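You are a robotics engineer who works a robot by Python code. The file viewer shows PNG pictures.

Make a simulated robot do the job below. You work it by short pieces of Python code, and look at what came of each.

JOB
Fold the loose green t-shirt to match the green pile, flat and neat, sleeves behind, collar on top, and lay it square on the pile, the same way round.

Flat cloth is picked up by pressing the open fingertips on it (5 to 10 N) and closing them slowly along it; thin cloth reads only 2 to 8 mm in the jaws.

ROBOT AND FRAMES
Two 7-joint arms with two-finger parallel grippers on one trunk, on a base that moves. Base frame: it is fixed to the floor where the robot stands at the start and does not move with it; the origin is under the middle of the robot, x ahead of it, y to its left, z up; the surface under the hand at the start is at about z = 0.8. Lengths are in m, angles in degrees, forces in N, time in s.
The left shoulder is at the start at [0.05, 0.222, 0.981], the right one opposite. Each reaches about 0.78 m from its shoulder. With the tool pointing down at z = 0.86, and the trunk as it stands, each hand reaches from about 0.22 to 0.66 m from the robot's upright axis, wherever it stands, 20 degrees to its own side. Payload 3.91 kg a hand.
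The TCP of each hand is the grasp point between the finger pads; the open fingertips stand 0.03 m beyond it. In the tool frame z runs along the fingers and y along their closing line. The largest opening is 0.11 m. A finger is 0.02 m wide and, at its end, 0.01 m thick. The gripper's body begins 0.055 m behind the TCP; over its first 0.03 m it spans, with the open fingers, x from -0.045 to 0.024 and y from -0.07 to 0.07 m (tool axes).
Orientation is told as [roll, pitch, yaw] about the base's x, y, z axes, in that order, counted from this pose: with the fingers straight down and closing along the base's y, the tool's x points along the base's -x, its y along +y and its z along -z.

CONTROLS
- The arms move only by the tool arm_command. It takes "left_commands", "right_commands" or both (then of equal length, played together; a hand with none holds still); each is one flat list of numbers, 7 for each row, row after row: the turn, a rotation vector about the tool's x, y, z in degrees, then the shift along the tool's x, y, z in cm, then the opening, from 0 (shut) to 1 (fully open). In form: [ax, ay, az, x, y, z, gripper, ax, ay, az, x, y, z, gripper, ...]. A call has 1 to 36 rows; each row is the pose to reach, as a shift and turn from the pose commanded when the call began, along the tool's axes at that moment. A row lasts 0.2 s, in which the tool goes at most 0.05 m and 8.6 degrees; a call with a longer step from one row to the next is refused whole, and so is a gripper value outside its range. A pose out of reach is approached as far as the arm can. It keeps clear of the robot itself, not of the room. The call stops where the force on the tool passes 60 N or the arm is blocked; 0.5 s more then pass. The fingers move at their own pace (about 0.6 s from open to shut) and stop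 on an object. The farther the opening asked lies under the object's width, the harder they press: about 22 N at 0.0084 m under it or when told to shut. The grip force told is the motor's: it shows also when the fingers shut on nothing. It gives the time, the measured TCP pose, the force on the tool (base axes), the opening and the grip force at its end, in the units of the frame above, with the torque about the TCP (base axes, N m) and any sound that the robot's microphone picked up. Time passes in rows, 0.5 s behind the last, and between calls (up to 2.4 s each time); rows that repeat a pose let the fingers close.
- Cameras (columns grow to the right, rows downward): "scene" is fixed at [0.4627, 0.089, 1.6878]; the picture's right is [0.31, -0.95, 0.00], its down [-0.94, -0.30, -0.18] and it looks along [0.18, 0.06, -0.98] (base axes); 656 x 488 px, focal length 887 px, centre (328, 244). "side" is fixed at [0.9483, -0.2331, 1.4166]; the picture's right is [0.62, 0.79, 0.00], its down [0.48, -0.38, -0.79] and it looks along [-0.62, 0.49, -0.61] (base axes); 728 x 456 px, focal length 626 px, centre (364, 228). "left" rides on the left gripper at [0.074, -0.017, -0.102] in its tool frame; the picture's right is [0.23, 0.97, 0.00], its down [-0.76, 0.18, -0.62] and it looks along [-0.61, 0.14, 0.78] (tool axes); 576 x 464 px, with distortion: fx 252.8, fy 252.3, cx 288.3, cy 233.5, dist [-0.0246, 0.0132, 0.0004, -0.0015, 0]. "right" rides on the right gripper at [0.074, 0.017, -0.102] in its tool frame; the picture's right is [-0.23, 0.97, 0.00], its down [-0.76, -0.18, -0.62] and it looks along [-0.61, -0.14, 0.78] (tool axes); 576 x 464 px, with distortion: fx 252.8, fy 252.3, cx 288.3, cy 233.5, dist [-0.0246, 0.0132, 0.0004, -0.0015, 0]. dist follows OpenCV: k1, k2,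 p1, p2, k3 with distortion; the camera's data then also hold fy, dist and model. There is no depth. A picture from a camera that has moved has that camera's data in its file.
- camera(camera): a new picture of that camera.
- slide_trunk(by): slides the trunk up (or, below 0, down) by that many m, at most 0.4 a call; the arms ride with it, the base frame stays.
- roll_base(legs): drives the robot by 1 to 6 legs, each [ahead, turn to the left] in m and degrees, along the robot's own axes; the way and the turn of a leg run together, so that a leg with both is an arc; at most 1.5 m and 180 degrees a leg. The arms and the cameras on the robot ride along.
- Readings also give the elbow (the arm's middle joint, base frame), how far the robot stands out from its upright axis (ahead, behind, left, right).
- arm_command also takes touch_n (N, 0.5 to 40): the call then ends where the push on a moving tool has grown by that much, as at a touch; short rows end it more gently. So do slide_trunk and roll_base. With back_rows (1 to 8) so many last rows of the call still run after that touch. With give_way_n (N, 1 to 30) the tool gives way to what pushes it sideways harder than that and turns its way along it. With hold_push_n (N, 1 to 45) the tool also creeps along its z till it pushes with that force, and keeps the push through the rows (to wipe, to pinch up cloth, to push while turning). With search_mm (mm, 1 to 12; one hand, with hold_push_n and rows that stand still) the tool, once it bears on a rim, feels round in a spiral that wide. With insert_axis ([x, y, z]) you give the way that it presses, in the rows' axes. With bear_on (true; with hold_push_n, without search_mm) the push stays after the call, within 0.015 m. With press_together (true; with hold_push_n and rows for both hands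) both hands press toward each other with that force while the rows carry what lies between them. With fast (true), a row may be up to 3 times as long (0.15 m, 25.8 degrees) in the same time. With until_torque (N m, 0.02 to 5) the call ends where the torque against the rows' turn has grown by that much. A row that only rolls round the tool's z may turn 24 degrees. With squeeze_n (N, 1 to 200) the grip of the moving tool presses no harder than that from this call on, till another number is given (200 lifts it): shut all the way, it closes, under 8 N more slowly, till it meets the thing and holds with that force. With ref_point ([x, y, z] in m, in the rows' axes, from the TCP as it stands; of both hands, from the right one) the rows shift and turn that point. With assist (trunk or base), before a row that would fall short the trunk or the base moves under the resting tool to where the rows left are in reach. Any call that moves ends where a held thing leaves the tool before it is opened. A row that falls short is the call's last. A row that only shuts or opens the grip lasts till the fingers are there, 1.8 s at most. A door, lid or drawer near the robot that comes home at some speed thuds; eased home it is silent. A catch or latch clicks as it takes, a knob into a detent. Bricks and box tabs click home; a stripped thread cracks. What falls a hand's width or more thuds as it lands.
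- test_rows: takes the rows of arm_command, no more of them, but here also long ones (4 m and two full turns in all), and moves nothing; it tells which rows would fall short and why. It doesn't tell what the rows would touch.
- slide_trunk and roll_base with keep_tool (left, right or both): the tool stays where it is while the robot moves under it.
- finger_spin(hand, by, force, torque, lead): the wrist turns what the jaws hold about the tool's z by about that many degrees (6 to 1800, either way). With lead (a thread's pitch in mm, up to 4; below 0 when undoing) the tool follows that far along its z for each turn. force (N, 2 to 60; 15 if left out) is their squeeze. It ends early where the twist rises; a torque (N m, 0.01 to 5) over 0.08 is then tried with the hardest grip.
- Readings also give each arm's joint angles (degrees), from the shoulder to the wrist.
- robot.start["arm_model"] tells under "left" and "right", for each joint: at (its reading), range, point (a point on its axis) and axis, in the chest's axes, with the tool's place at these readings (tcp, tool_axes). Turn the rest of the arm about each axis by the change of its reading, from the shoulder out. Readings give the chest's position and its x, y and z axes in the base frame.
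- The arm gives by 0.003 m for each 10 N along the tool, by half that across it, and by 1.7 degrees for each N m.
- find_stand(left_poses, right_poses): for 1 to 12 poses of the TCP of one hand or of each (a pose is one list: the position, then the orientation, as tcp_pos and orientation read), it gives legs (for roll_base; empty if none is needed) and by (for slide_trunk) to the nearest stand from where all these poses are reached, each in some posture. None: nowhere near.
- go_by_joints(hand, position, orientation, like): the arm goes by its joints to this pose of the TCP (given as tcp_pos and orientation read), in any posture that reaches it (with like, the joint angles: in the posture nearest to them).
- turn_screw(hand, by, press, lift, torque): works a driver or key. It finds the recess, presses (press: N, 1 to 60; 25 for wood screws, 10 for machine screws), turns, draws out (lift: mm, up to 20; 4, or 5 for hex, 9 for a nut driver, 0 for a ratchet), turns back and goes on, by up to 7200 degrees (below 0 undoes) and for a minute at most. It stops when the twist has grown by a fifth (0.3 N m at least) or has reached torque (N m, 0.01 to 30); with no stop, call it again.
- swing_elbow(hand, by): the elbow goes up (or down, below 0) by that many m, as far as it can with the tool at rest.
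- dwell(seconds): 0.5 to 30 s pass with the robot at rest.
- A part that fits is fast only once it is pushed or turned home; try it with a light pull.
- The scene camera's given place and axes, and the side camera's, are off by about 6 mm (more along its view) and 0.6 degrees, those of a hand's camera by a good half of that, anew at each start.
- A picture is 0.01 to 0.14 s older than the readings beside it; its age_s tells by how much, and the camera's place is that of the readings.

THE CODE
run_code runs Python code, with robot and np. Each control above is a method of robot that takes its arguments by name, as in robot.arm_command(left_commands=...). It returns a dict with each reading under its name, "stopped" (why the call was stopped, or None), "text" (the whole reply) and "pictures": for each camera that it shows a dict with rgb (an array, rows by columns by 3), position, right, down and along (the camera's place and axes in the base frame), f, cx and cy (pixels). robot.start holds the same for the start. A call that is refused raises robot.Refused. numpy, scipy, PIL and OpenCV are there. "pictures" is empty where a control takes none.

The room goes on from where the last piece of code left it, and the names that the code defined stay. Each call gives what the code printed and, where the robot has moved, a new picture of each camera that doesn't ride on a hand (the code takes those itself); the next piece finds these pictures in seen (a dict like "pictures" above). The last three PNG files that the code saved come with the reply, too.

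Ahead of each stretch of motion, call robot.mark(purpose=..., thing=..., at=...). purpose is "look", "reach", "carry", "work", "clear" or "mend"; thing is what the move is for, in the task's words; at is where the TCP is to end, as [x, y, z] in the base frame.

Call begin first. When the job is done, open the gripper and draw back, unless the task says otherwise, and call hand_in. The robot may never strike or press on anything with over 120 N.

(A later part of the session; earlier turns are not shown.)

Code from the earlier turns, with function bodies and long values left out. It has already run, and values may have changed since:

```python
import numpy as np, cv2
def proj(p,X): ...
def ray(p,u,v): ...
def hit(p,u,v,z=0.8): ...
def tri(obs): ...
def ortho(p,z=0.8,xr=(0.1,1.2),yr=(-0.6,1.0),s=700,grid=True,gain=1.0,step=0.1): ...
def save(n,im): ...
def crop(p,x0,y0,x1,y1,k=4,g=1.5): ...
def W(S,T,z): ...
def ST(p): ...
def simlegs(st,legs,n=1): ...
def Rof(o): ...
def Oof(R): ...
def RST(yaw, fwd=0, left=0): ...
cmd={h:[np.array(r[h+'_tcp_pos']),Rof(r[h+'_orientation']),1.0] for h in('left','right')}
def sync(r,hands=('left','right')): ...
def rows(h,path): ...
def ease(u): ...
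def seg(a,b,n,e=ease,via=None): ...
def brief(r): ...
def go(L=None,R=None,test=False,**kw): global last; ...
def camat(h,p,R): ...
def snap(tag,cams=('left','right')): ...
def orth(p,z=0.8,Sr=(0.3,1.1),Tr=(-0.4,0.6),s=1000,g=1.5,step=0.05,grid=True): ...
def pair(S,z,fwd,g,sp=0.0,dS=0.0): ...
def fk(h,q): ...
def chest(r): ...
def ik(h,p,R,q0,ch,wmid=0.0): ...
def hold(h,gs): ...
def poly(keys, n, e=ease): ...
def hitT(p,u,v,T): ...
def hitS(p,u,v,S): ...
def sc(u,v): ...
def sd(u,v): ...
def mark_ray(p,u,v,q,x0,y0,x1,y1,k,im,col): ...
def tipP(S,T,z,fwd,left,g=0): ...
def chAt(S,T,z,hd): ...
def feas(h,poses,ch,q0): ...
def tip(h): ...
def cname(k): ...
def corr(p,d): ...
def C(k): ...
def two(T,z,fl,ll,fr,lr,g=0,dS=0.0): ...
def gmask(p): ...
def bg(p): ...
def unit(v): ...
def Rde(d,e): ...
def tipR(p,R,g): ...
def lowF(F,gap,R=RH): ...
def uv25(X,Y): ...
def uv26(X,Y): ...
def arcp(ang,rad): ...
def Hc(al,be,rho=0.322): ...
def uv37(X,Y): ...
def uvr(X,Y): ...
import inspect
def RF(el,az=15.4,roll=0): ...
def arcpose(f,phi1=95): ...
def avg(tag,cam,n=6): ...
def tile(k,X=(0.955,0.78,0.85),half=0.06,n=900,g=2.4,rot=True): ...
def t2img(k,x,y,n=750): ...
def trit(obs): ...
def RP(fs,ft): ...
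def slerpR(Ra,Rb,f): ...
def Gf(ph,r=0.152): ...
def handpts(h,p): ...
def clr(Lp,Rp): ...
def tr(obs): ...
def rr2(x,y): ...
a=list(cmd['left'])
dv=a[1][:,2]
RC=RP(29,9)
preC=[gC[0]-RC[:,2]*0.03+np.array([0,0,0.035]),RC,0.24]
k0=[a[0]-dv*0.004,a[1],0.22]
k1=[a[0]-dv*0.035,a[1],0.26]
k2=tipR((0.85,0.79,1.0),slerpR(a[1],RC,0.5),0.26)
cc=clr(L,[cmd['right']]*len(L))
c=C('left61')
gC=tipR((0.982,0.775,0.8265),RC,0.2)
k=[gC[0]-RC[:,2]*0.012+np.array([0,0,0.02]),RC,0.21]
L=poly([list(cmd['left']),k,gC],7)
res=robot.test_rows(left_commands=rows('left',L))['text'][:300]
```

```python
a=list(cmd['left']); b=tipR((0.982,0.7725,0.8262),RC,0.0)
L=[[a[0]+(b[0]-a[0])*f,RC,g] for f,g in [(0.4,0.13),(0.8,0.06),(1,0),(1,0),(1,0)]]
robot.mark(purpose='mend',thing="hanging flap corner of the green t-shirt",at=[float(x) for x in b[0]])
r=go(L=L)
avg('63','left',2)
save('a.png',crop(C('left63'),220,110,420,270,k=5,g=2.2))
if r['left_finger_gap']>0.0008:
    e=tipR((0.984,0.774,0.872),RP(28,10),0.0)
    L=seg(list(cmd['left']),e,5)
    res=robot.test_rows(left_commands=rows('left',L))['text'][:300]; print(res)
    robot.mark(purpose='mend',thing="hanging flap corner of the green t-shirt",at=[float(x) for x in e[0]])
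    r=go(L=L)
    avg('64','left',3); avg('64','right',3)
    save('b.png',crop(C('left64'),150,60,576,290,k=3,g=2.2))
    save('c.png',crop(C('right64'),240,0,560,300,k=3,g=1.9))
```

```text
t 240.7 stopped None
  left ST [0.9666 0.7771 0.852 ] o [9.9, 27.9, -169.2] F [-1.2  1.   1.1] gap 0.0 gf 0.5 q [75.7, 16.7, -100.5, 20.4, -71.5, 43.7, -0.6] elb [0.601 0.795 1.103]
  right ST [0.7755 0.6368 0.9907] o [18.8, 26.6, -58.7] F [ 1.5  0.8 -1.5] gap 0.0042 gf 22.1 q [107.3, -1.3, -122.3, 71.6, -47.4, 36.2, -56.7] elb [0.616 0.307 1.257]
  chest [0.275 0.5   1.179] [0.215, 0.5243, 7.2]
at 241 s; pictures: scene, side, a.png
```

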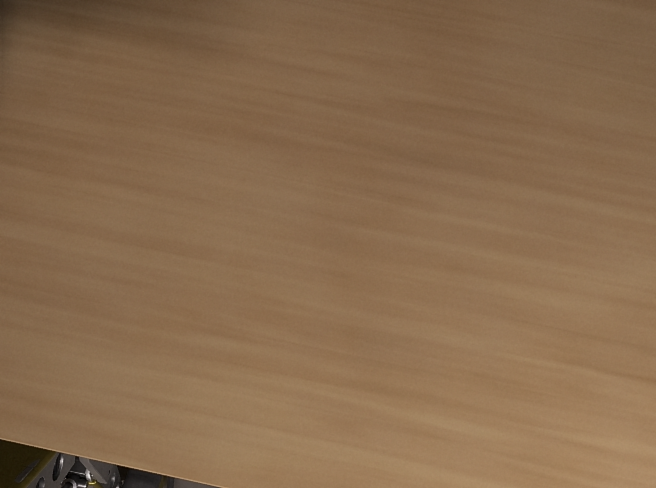

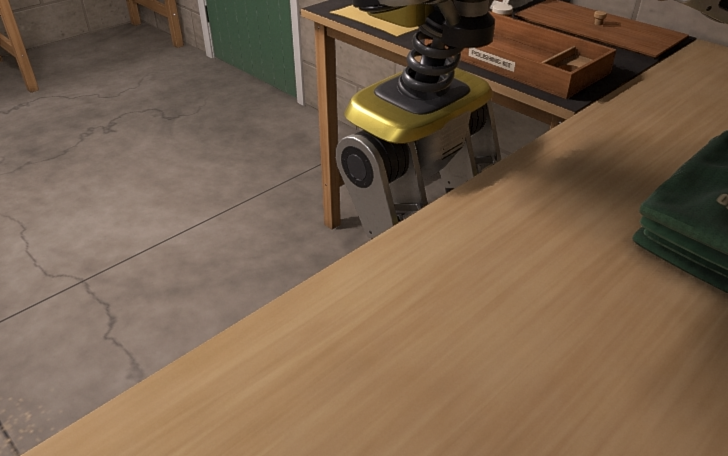

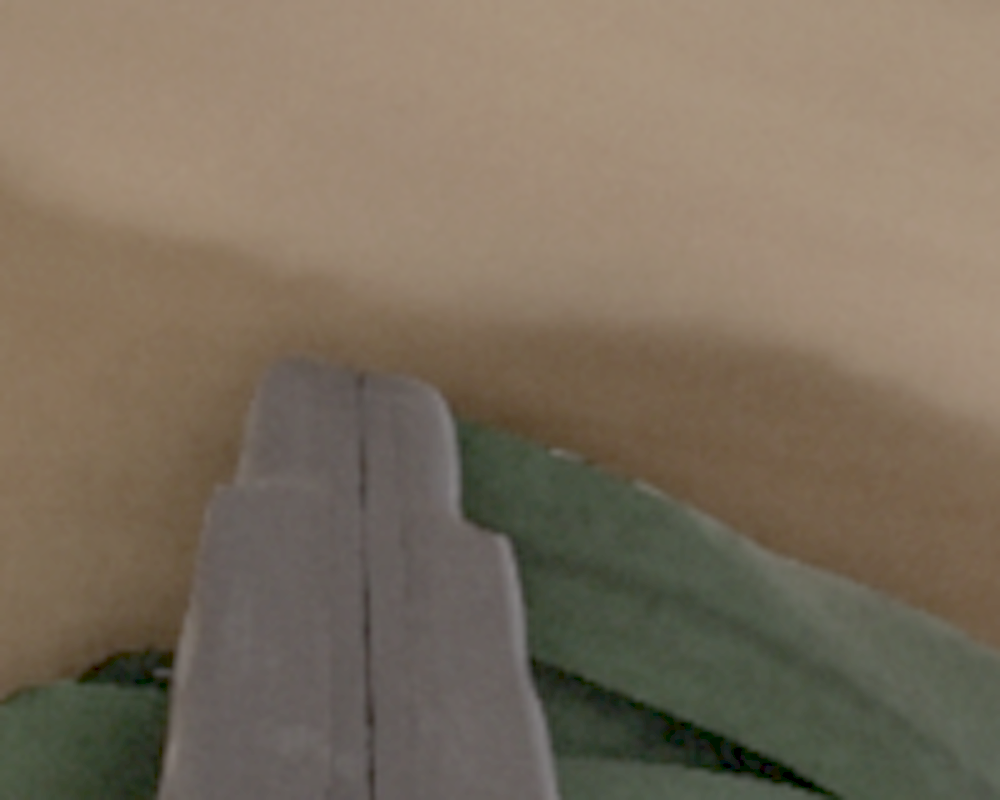

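```python
c1=C('left61'); cr=C('right61'); c8=C('left58')
imr=crop(cr,360,130,450,260,k=8,g=2.2).copy()
im8=crop(c8,225,100,325,200,k=10,g=2.3).copy()
cols={0.85:(255,0,0),0.86:(255,255,0),0.87:(0,255,255),0.88:(255,0,255)}
for (x,y) in [(610,505),(640,535),(670,575),(700,610),(745,648),(780,675)]:
    out=[]
    for z,col in cols.items():
        X=np.array(hit(c1,150+x/3,60+y/3,z)); Xs=X if abs(X[0]-0.94)<0.06 else ST(X)
        out.append(np.round(Xs,3).tolist())
        uv=np.array(proj(cr,W(*Xs))).ravel(); cv2.circle(imr,(int((uv[0]-360)*8),int((uv[1]-130)*8)),3,col,-1)
        uv=np.array(proj(c8,W(*Xs))).ravel(); cv2.circle(im8,(int((uv[0]-225)*10),int((uv[1]-100)*10)),3,col,-1)
    print((x,y),out)
save('a.png',imr); save('b.png',im8)
save('c.png',orth(c1,0.868,(0.90,1.0),(0.58,0.82),5000,g=2.2,step=0.02))
```

```text
(610, 505) [[0.951, 0.71, 0.85], [0.952, 0.716, 0.86], [0.953, 0.722, 0.87], [0.954, 0.728, 0.88]]
(640, 535) [[0.944, 0.699, 0.85], [0.945, 0.705, 0.86], [0.947, 0.712, 0.87], [0.948, 0.719, 0.88]]
(670, 575) [[0.934, 0.686, 0.85], [0.936, 0.693, 0.86], [0.938, 0.701, 0.87], [0.94, 0.708, 0.88]]
(700, 610) [[0.925, 0.673, 0.85], [0.928, 0.681, 0.86], [0.93, 0.689, 0.87], [0.933, 0.697, 0.88]]
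(745, 648) [[0.915, 0.654, 0.85], [0.918, 0.663, 0.86], [0.921, 0.672, 0.87], [0.924, 0.681, 0.88]]
(780, 675) [[0.908, 0.638, 0.85], [0.911, 0.648, 0.86], [0.915, 0.658, 0.87], [0.918, 0.668, 0.88]]
at 241 s; pictures: a.png, b.png, c.png
```

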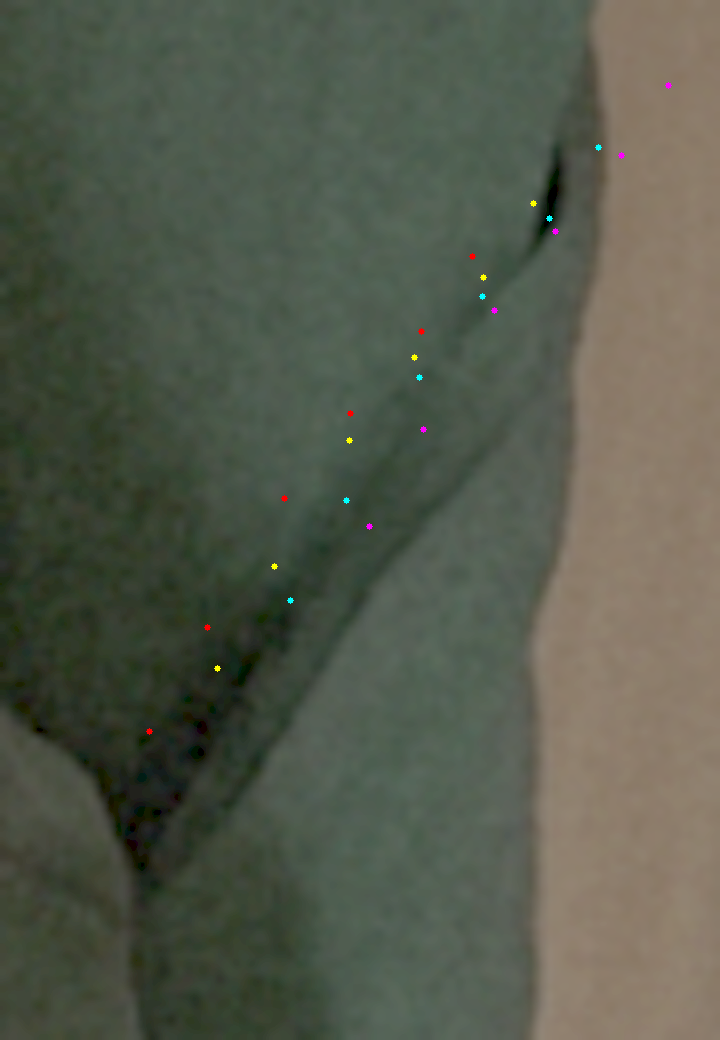

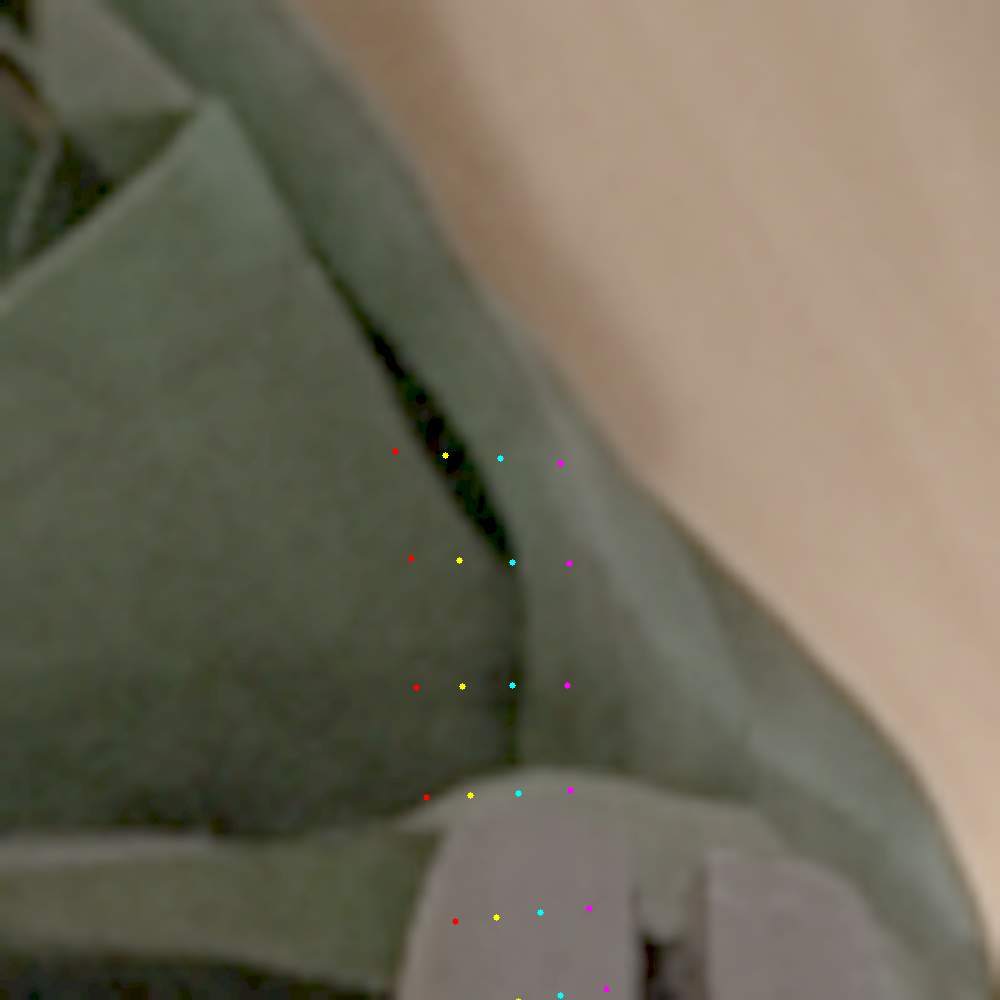

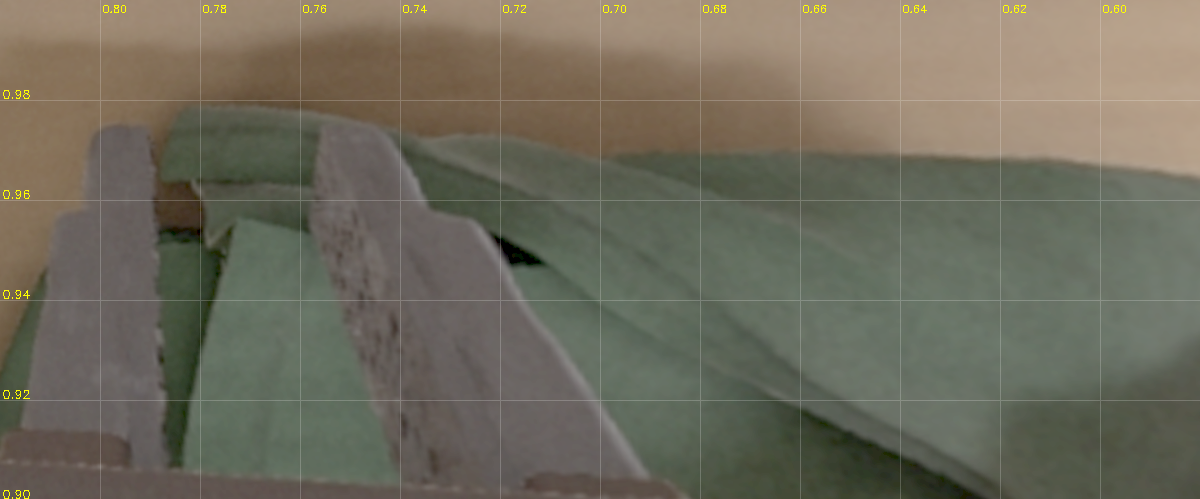

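```python
a=list(cmd['left'])
RS=RF(50,42)
up=[a[0]-a[1][:,2]*0.012+np.array([0,0,0.045]),a[1],0.15]
preS=lowF((0.925,0.712,0.876),0.028,RS)
k2=[preS[0]+np.array([0.012,0.02,0.02]),slerpR(a[1],RS,0.7),0.24]
L=poly([a,up,k2,preS],13)
res=robot.test_rows(left_commands=rows('left',L))['text'][:300]; print(res)
cc=clr(L,[cmd['right']]*len(L)); print(cc)
print([np.round(ST(p[0]+p[1][:,2]*0.03),3).tolist() for p in L])
if 'every row is in reach' in res and min(cc)>0.025:
    robot.mark(purpose='mend',thing="lower far flap of the green t-shirt",at=[float(x) for x in preS[0]])
    r=go(L=L)
    avg('65','left',3); avg('65','right',3)
    save('a.png',crop(C('left65'),120,20,420,280,k=4,g=2.2))
    save('c.png',crop(C('right65'),240,0,560,300,k=3,g=1.9))
```

```text
every row is in reach
[0.118, 0.118, 0.117, 0.113, 0.111, 0.108, 0.108, 0.1, 0.091, 0.088, 0.088, 0.089, 0.088]
[[0.981, 0.773, 0.833], [0.98, 0.773, 0.841], [0.979, 0.773, 0.852], [0.978, 0.774, 0.863], [0.977, 0.774, 0.876], [0.972, 0.767, 0.885], [0.964, 0.755, 0.89], [0.957, 0.743, 0.895], [0.95, 0.732, 0.9], [0.944, 0.722, 0.9], [0.939, 0.715, 0.894], [0.935, 0.709, 0.889], [0.932, 0.704, 0.885]]
t 243.7 stopped None
  left ST [0.9178 0.7184 0.9072] o [39.9, 0.0, -131.8] F [-1.   0.1  2. ] gap 0.0269 gf 0.1 q [81.0, 35.2, -100.3, 55.6, -59.3, 40.2, 45.4] elb [0.57  0.884 1.136]
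  right ST [0.7755 0.6369 0.9907] o [18.8, 26.6, -58.7] F [ 1.4  0.9 -1.3] gap 0.0042 gf 22.3 q [107.2, -1.4, -122.4, 71.6, -47.4, 36.1, -56.7] elb [0.616 0.307 1.257]
  chest [0.275 0.501 1.18 ] [0.215, 0.5243, 7.2]
at 244 s; pictures: scene, side, a.png, c.png
```

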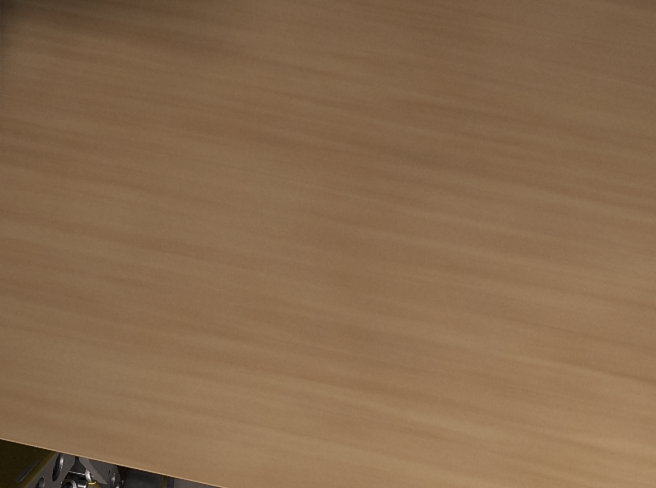

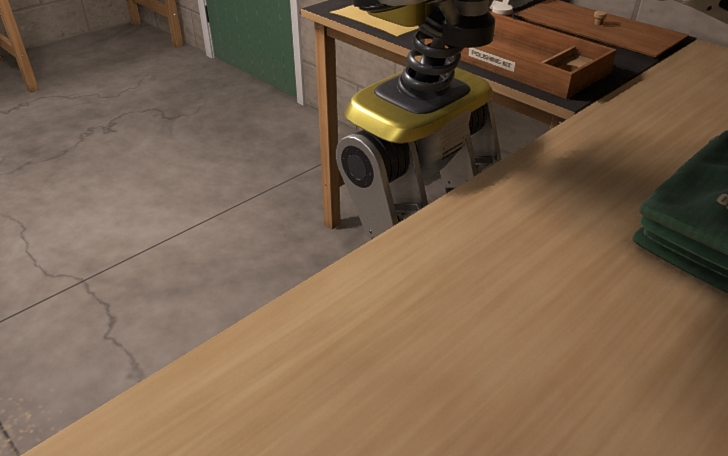

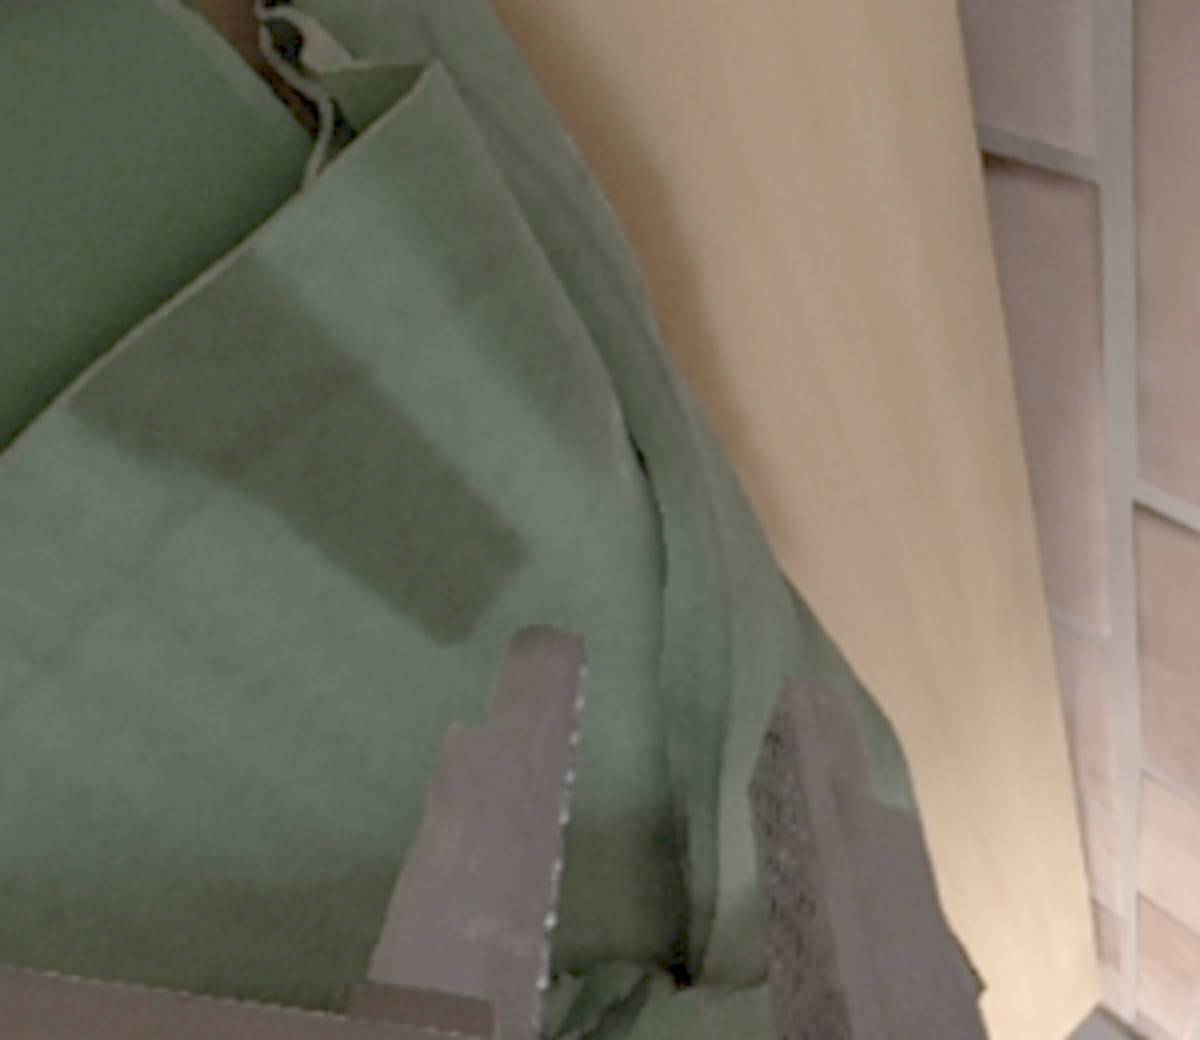

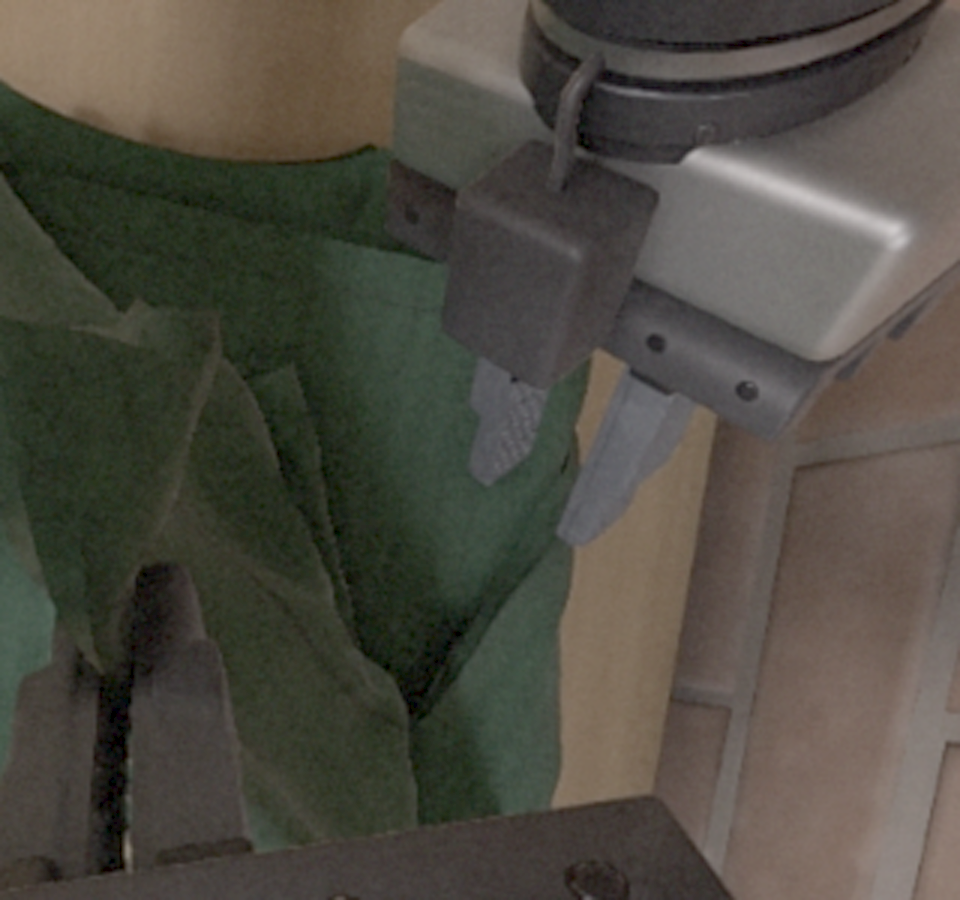

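```python
a=list(cmd['left'])
k1=lowF((0.925,0.704,0.8665),0.028,RS); k2=lowF((0.937,0.692,0.8665),0.028,RS)
L=poly([a,k1,k2],7)
robot.mark(purpose='mend',thing="lower far flap of the green t-shirt",at=[float(x) for x in k2[0]])
r=go(L=L)
avg('66','left',3); avg('66','right',3)
save('a.png',crop(C('left66'),120,20,420,280,k=4,g=2.2))
save('c.png',crop(C('right66'),340,100,480,280,k=6,g=2.1))
```

```text
t 245.4 stopped None
  left ST [0.9296 0.6992 0.8991] o [39.8, 0.1, -131.9] F [-3.1  2.6  3.5] gap 0.0269 gf 0.1 q [79.7, 30.3, -99.7, 50.0, -58.9, 40.4, 44.5] elb [0.581 0.861 1.129]
  right ST [0.7753 0.6369 0.9908] o [18.8, 26.6, -58.7] F [ 1.5  0.7 -1.2] gap 0.0042 gf 22.2 q [107.2, -1.4, -122.4, 71.6, -47.4, 36.1, -56.7] elb [0.616 0.307 1.257]
  chest [0.275 0.501 1.18 ] [0.215, 0.5243, 7.3]
at 246 s; pictures: scene, side, a.png, c.png
```

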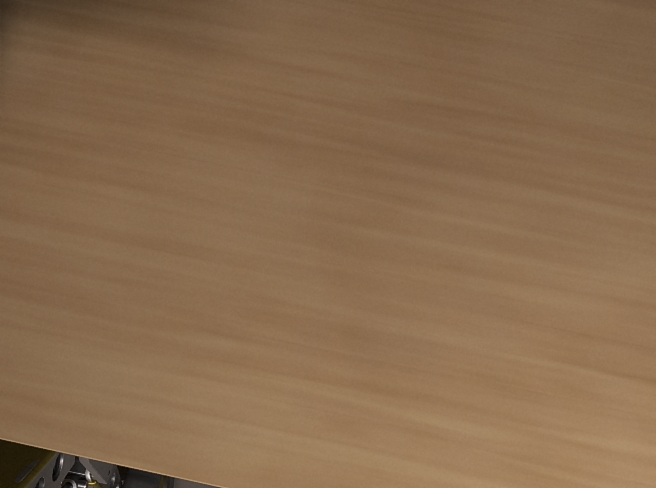

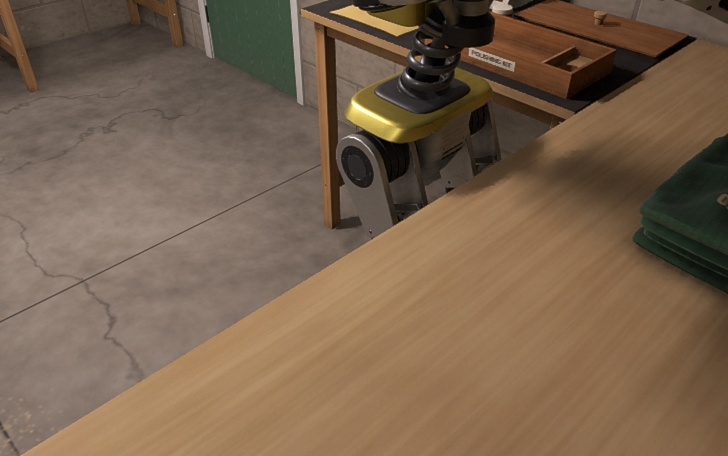

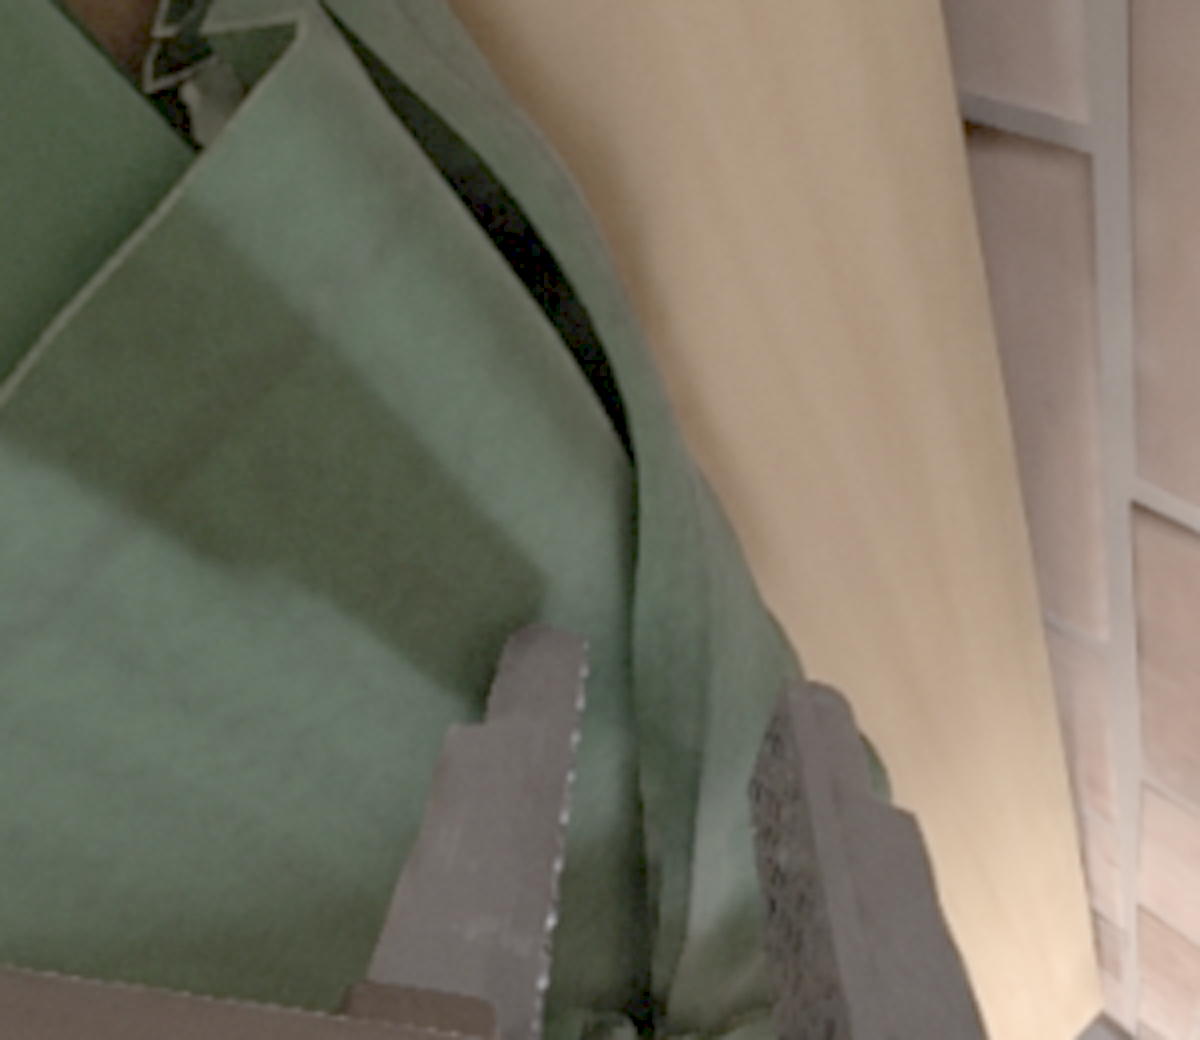

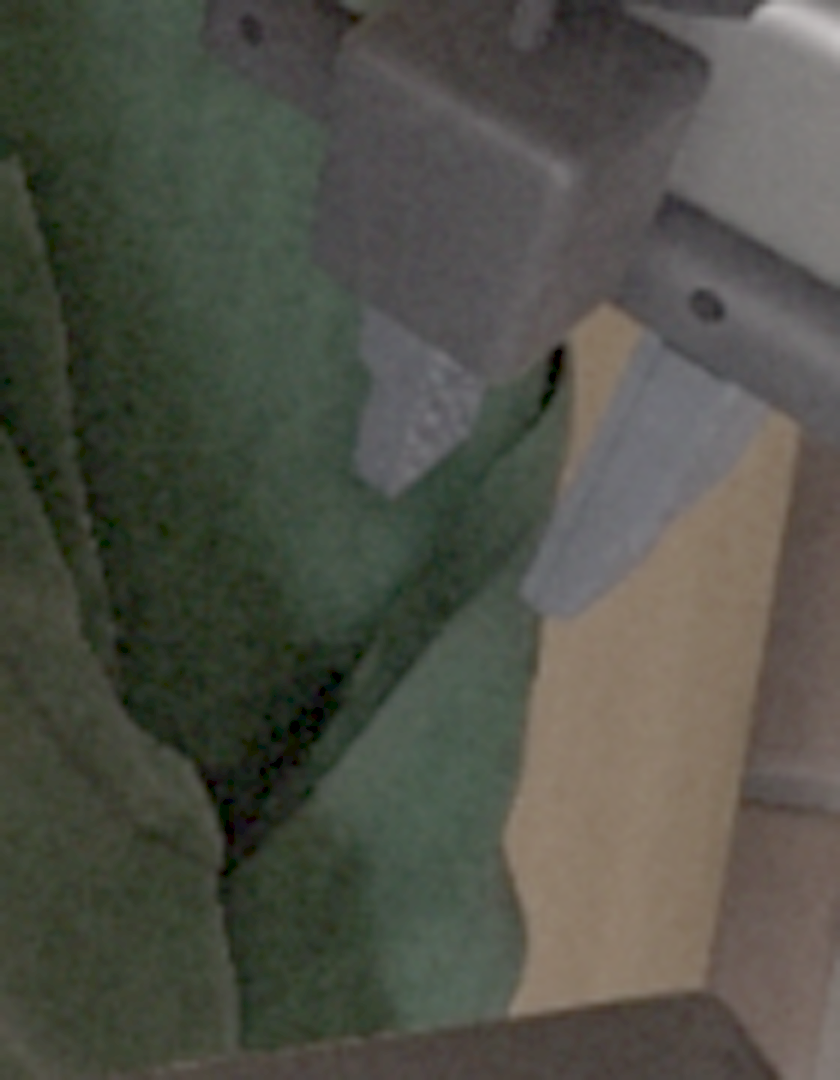

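```python
cl=C('left66'); cr=C('right66')
imr=crop(cr,365,160,445,260,k=10,g=2.3).copy()
cols={0.86:(255,0,0),0.865:(255,128,0),0.87:(255,255,0),0.875:(0,255,255),0.88:(255,0,255)}
for (x,y) in [(637,480),(633,620),(638,760),(648,850),(657,920),(660,985)]:
    out=[]
    for z,col in cols.items():
        X=np.array(hit(cl,120+x/4,20+y/4,z)); Xs=ST(X) if X[1]>0.72 and X[0]<0.9 else X
        out.append(np.round(Xs,3).tolist())
        uv=np.array(proj(cr,W(*Xs))).ravel(); cv2.circle(imr,(int((uv[0]-365)*10),int((uv[1]-160)*10)),3,col,-1)
    print((x,y),out)
save('a.png',imr)
save('b.png',crop(cl,240,170,340,290,k=8,g=2.5))
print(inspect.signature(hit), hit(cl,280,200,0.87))
```

```text
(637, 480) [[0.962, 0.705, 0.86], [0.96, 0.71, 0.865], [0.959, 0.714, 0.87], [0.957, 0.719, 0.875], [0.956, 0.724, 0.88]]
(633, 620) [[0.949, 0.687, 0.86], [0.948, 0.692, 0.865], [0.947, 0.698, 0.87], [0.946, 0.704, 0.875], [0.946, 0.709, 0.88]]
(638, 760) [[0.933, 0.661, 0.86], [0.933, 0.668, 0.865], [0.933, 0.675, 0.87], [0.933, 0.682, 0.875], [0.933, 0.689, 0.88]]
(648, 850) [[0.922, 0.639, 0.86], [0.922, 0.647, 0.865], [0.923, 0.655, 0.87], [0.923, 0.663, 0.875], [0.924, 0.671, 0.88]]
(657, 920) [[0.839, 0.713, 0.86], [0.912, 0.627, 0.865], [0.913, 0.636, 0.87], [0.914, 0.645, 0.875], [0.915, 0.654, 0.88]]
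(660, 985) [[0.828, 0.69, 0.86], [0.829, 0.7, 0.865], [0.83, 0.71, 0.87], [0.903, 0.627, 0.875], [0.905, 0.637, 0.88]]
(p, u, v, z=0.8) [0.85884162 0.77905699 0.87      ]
at 246 s; pictures: a.png, b.png
```

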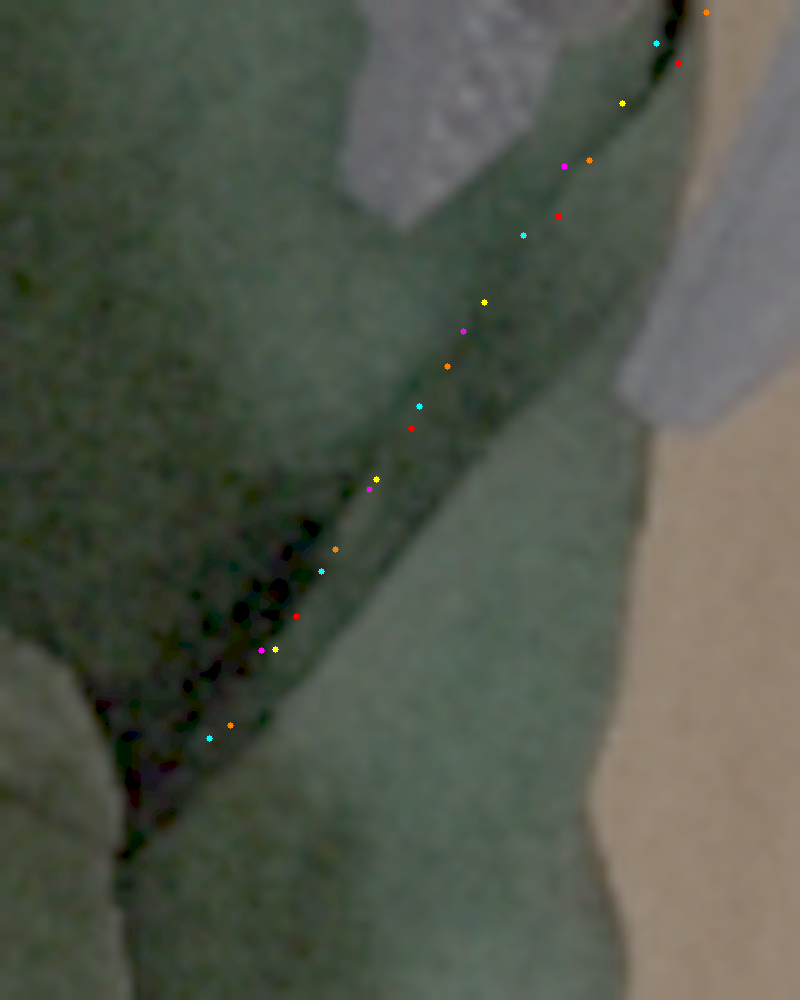

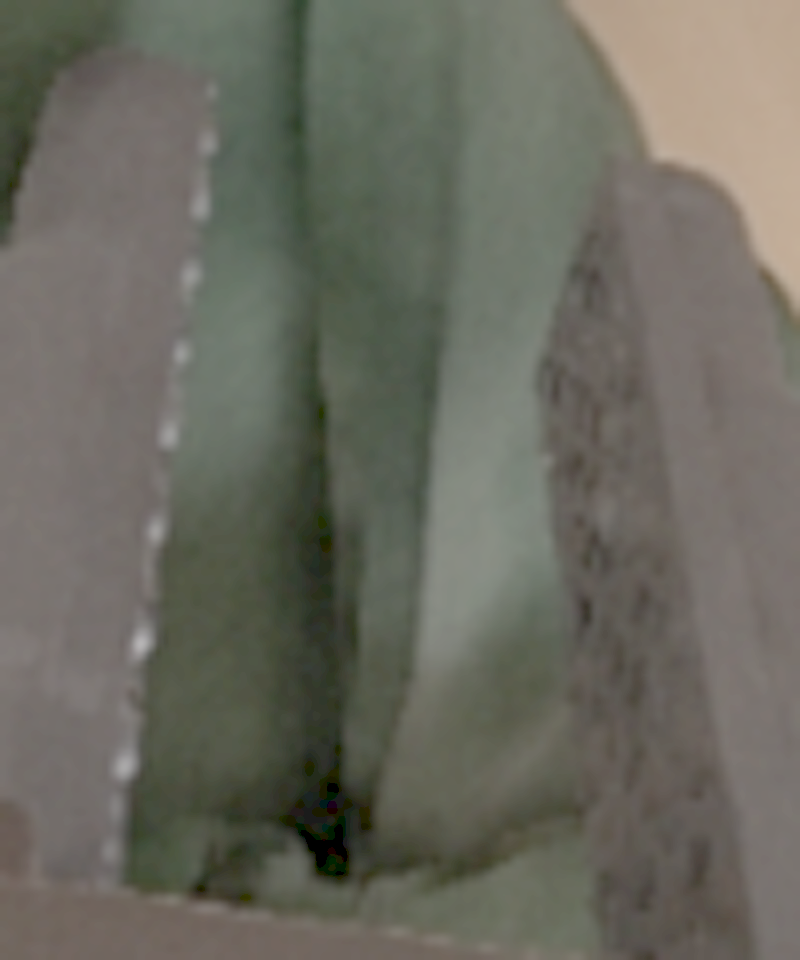

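```python
a=list(cmd['left'])
RS2=RF(68,52)
k1=lowF((0.935,0.6915,0.871),0.028,slerpR(RS,RS2,0.35)); k2=lowF((0.935,0.690,0.8695),0.028,RS2)
L=poly([a,k1,k2],5)
for f,gap in [(0.2,0.021),(0.45,0.014),(0.75,0.008),(1,0.003),(1,0.003),(1,0.003)]:
    p=lowF((0.935+0.0065*f,0.690-0.005*f,0.8695-0.0005*f),gap,RS2); 
    if gap<0.005: p[2]=0.0
    L.append(p)
res=robot.test_rows(left_commands=rows('left',L))['text'][:300]; print(res)
cc=clr(L,[cmd['right']]*len(L)); print(cc)
if 'every row is in reach' in res and min(cc)>0.025:
    robot.mark(purpose='mend',thing="lower far flap of the green t-shirt",at=[float(x) for x in L[-1][0]])
    r=go(L=L)
    avg('67','left',3); avg('67','right',3)
    print(tip('left'))
    save('a.png',crop(C('left67'),120,20,420,280,k=4,g=2.2))
    save('c.png',crop(C('right67'),340,100,480,280,k=6,g=2.1))
```

```text
every row is in reach
[0.081, 0.079, 0.071, 0.061, 0.055, 0.055, 0.055, 0.055, 0.055, 0.055, 0.055]
t 247.8 stopped None
  left ST [0.9331 0.6912 0.8969] o [21.7, -0.1, -121.7] F [-0.9  1.3  1.5] gap 0.0 gf 17.5 q [85.9, 17.8, -111.2, 38.2, -65.2, 53.1, 65.7] elb [0.608 0.802 1.152]
  right ST [0.7755 0.6368 0.9907] o [18.8, 26.6, -58.8] F [ 1.4  1.  -1. ] gap 0.0042 gf 21.8 q [107.2, -1.3, -122.4, 71.6, -47.4, 36.1, -56.7] elb [0.616 0.307 1.257]
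  chest [0.275 0.5   1.18 ] [0.215, 0.5243, 7.2]
[0.94259595 0.68414375 0.86956191]
at 248 s; pictures: scene, side, a.png, c.png
```

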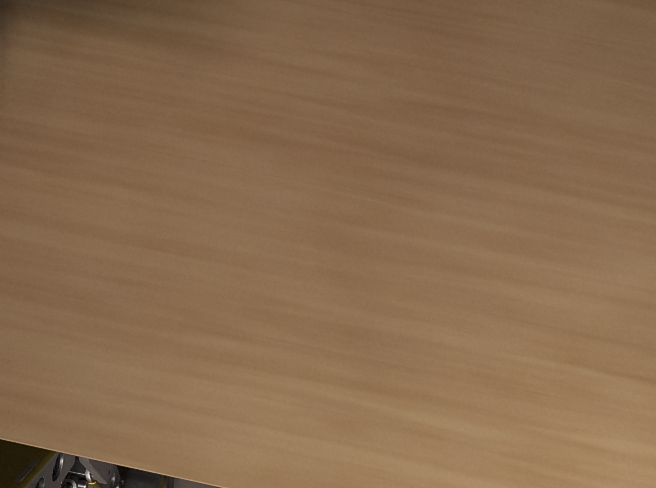

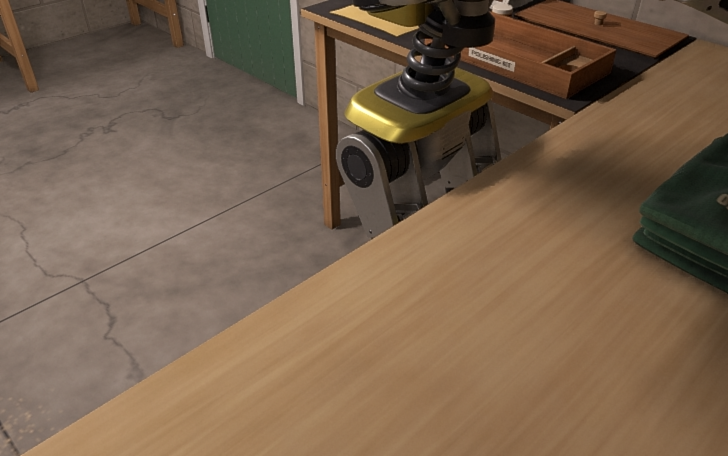

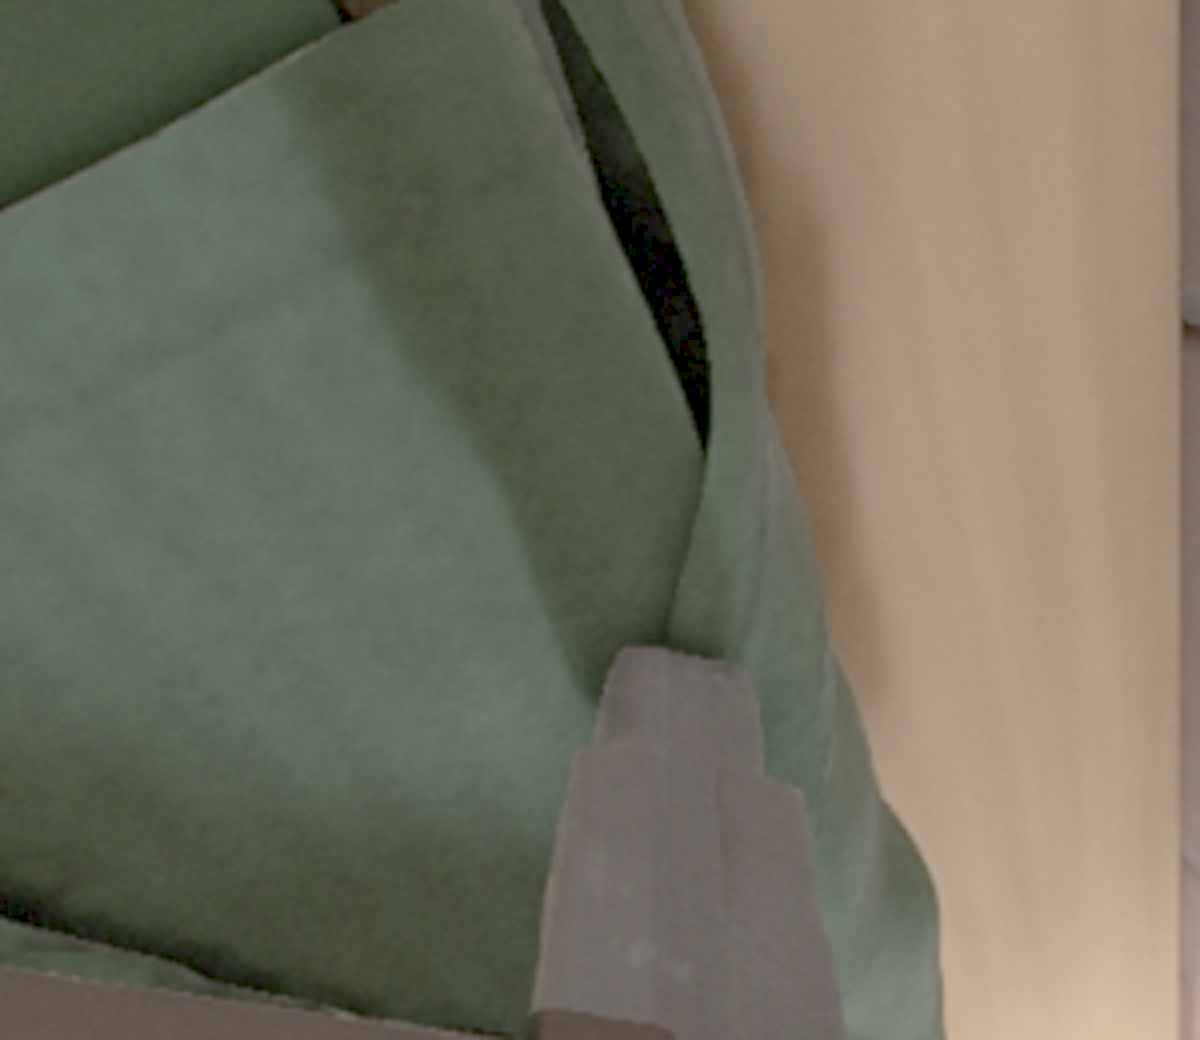

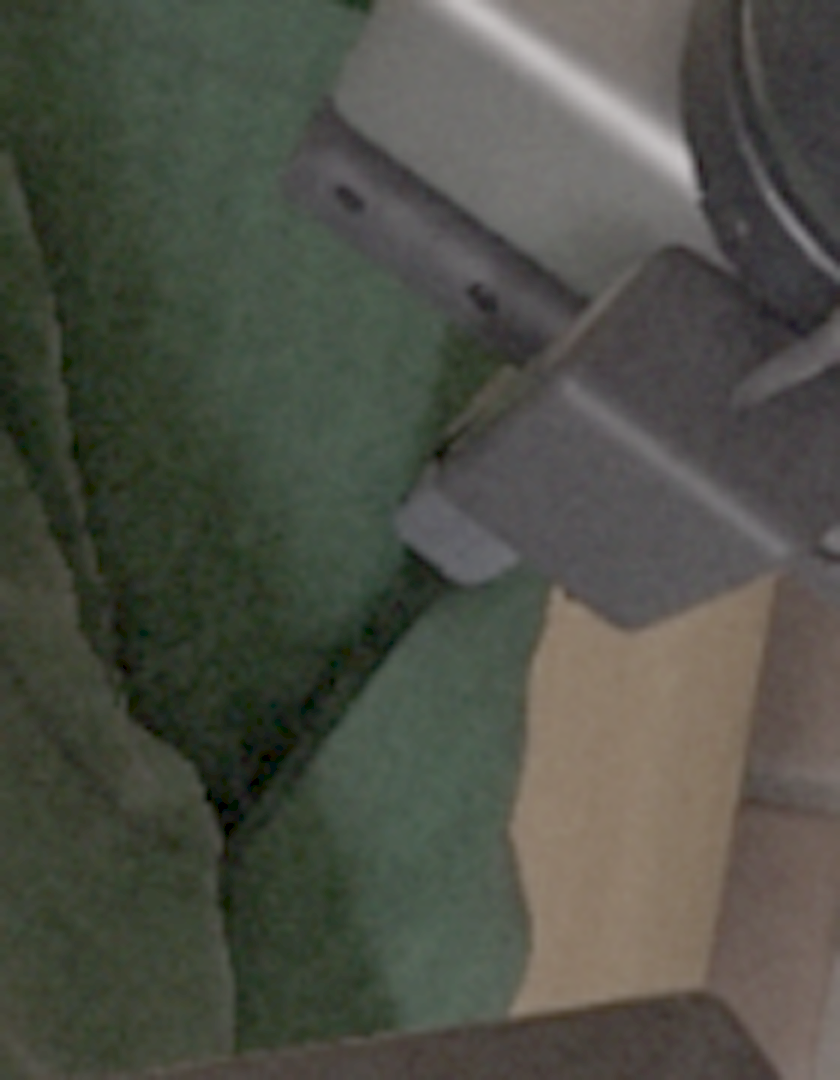

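```python
steps=[((0.9405,0.6858,0.875),0.010),((0.938,0.688,0.876),0.022),((0.937,0.689,0.870),0.022),((0.937,0.689,0.8637),0.022),((0.937,0.689,0.8635),0.022),
       ((0.9373,0.6888,0.8635),0.017),((0.9376,0.6886,0.8635),0.0125),((0.938,0.6883,0.8635),0.008),((0.9385,0.688,0.8635),0.003),((0.9385,0.688,0.8635),0.003),((0.9385,0.688,0.8635),0.003)]
L=[]
for F,gap in steps:
    p=lowF(F,gap,RS2)
    if gap<0.005: p[2]=0.0
    L.append(p)
res=robot.test_rows(left_commands=rows('left',L))['text'][:300]; print(res)
if 'every row is in reach' in res:
    robot.mark(purpose='mend',thing="lower far flap of the green t-shirt",at=[float(x) for x in L[-1][0]])
    r=go(L=L)
    avg('68','left',3); avg('68','right',3)
    print(tip('left'))
    save('a.png',crop(C('left68'),120,20,420,280,k=4,g=2.2))
    save('c.png',crop(C('right68'),340,100,480,280,k=6,g=2.1))
```

```text
every row is in reach
t 250.1 stopped None
  left ST [0.9304 0.6936 0.8929] o [22.1, -0.3, -121.7] F [ 1.4 -0.9  4.1] gap 0.001 gf 0.1 q [85.6, 18.9, -111.1, 39.7, -65.4, 52.1, 66.0] elb [0.607 0.807 1.15 ]
  right ST [0.7754 0.6367 0.9908] o [18.8, 26.6, -58.7] F [ 1.1  1.2 -1. ] gap 0.0042 gf 21.9 q [107.2, -1.4, -122.4, 71.6, -47.4, 36.1, -56.7] elb [0.616 0.307 1.257]
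  chest [0.275 0.5   1.18 ] [0.215, 0.5243, 7.2]
[0.93959595 0.68714375 0.86406191]
at 250 s; pictures: scene, side, a.png, c.png
```

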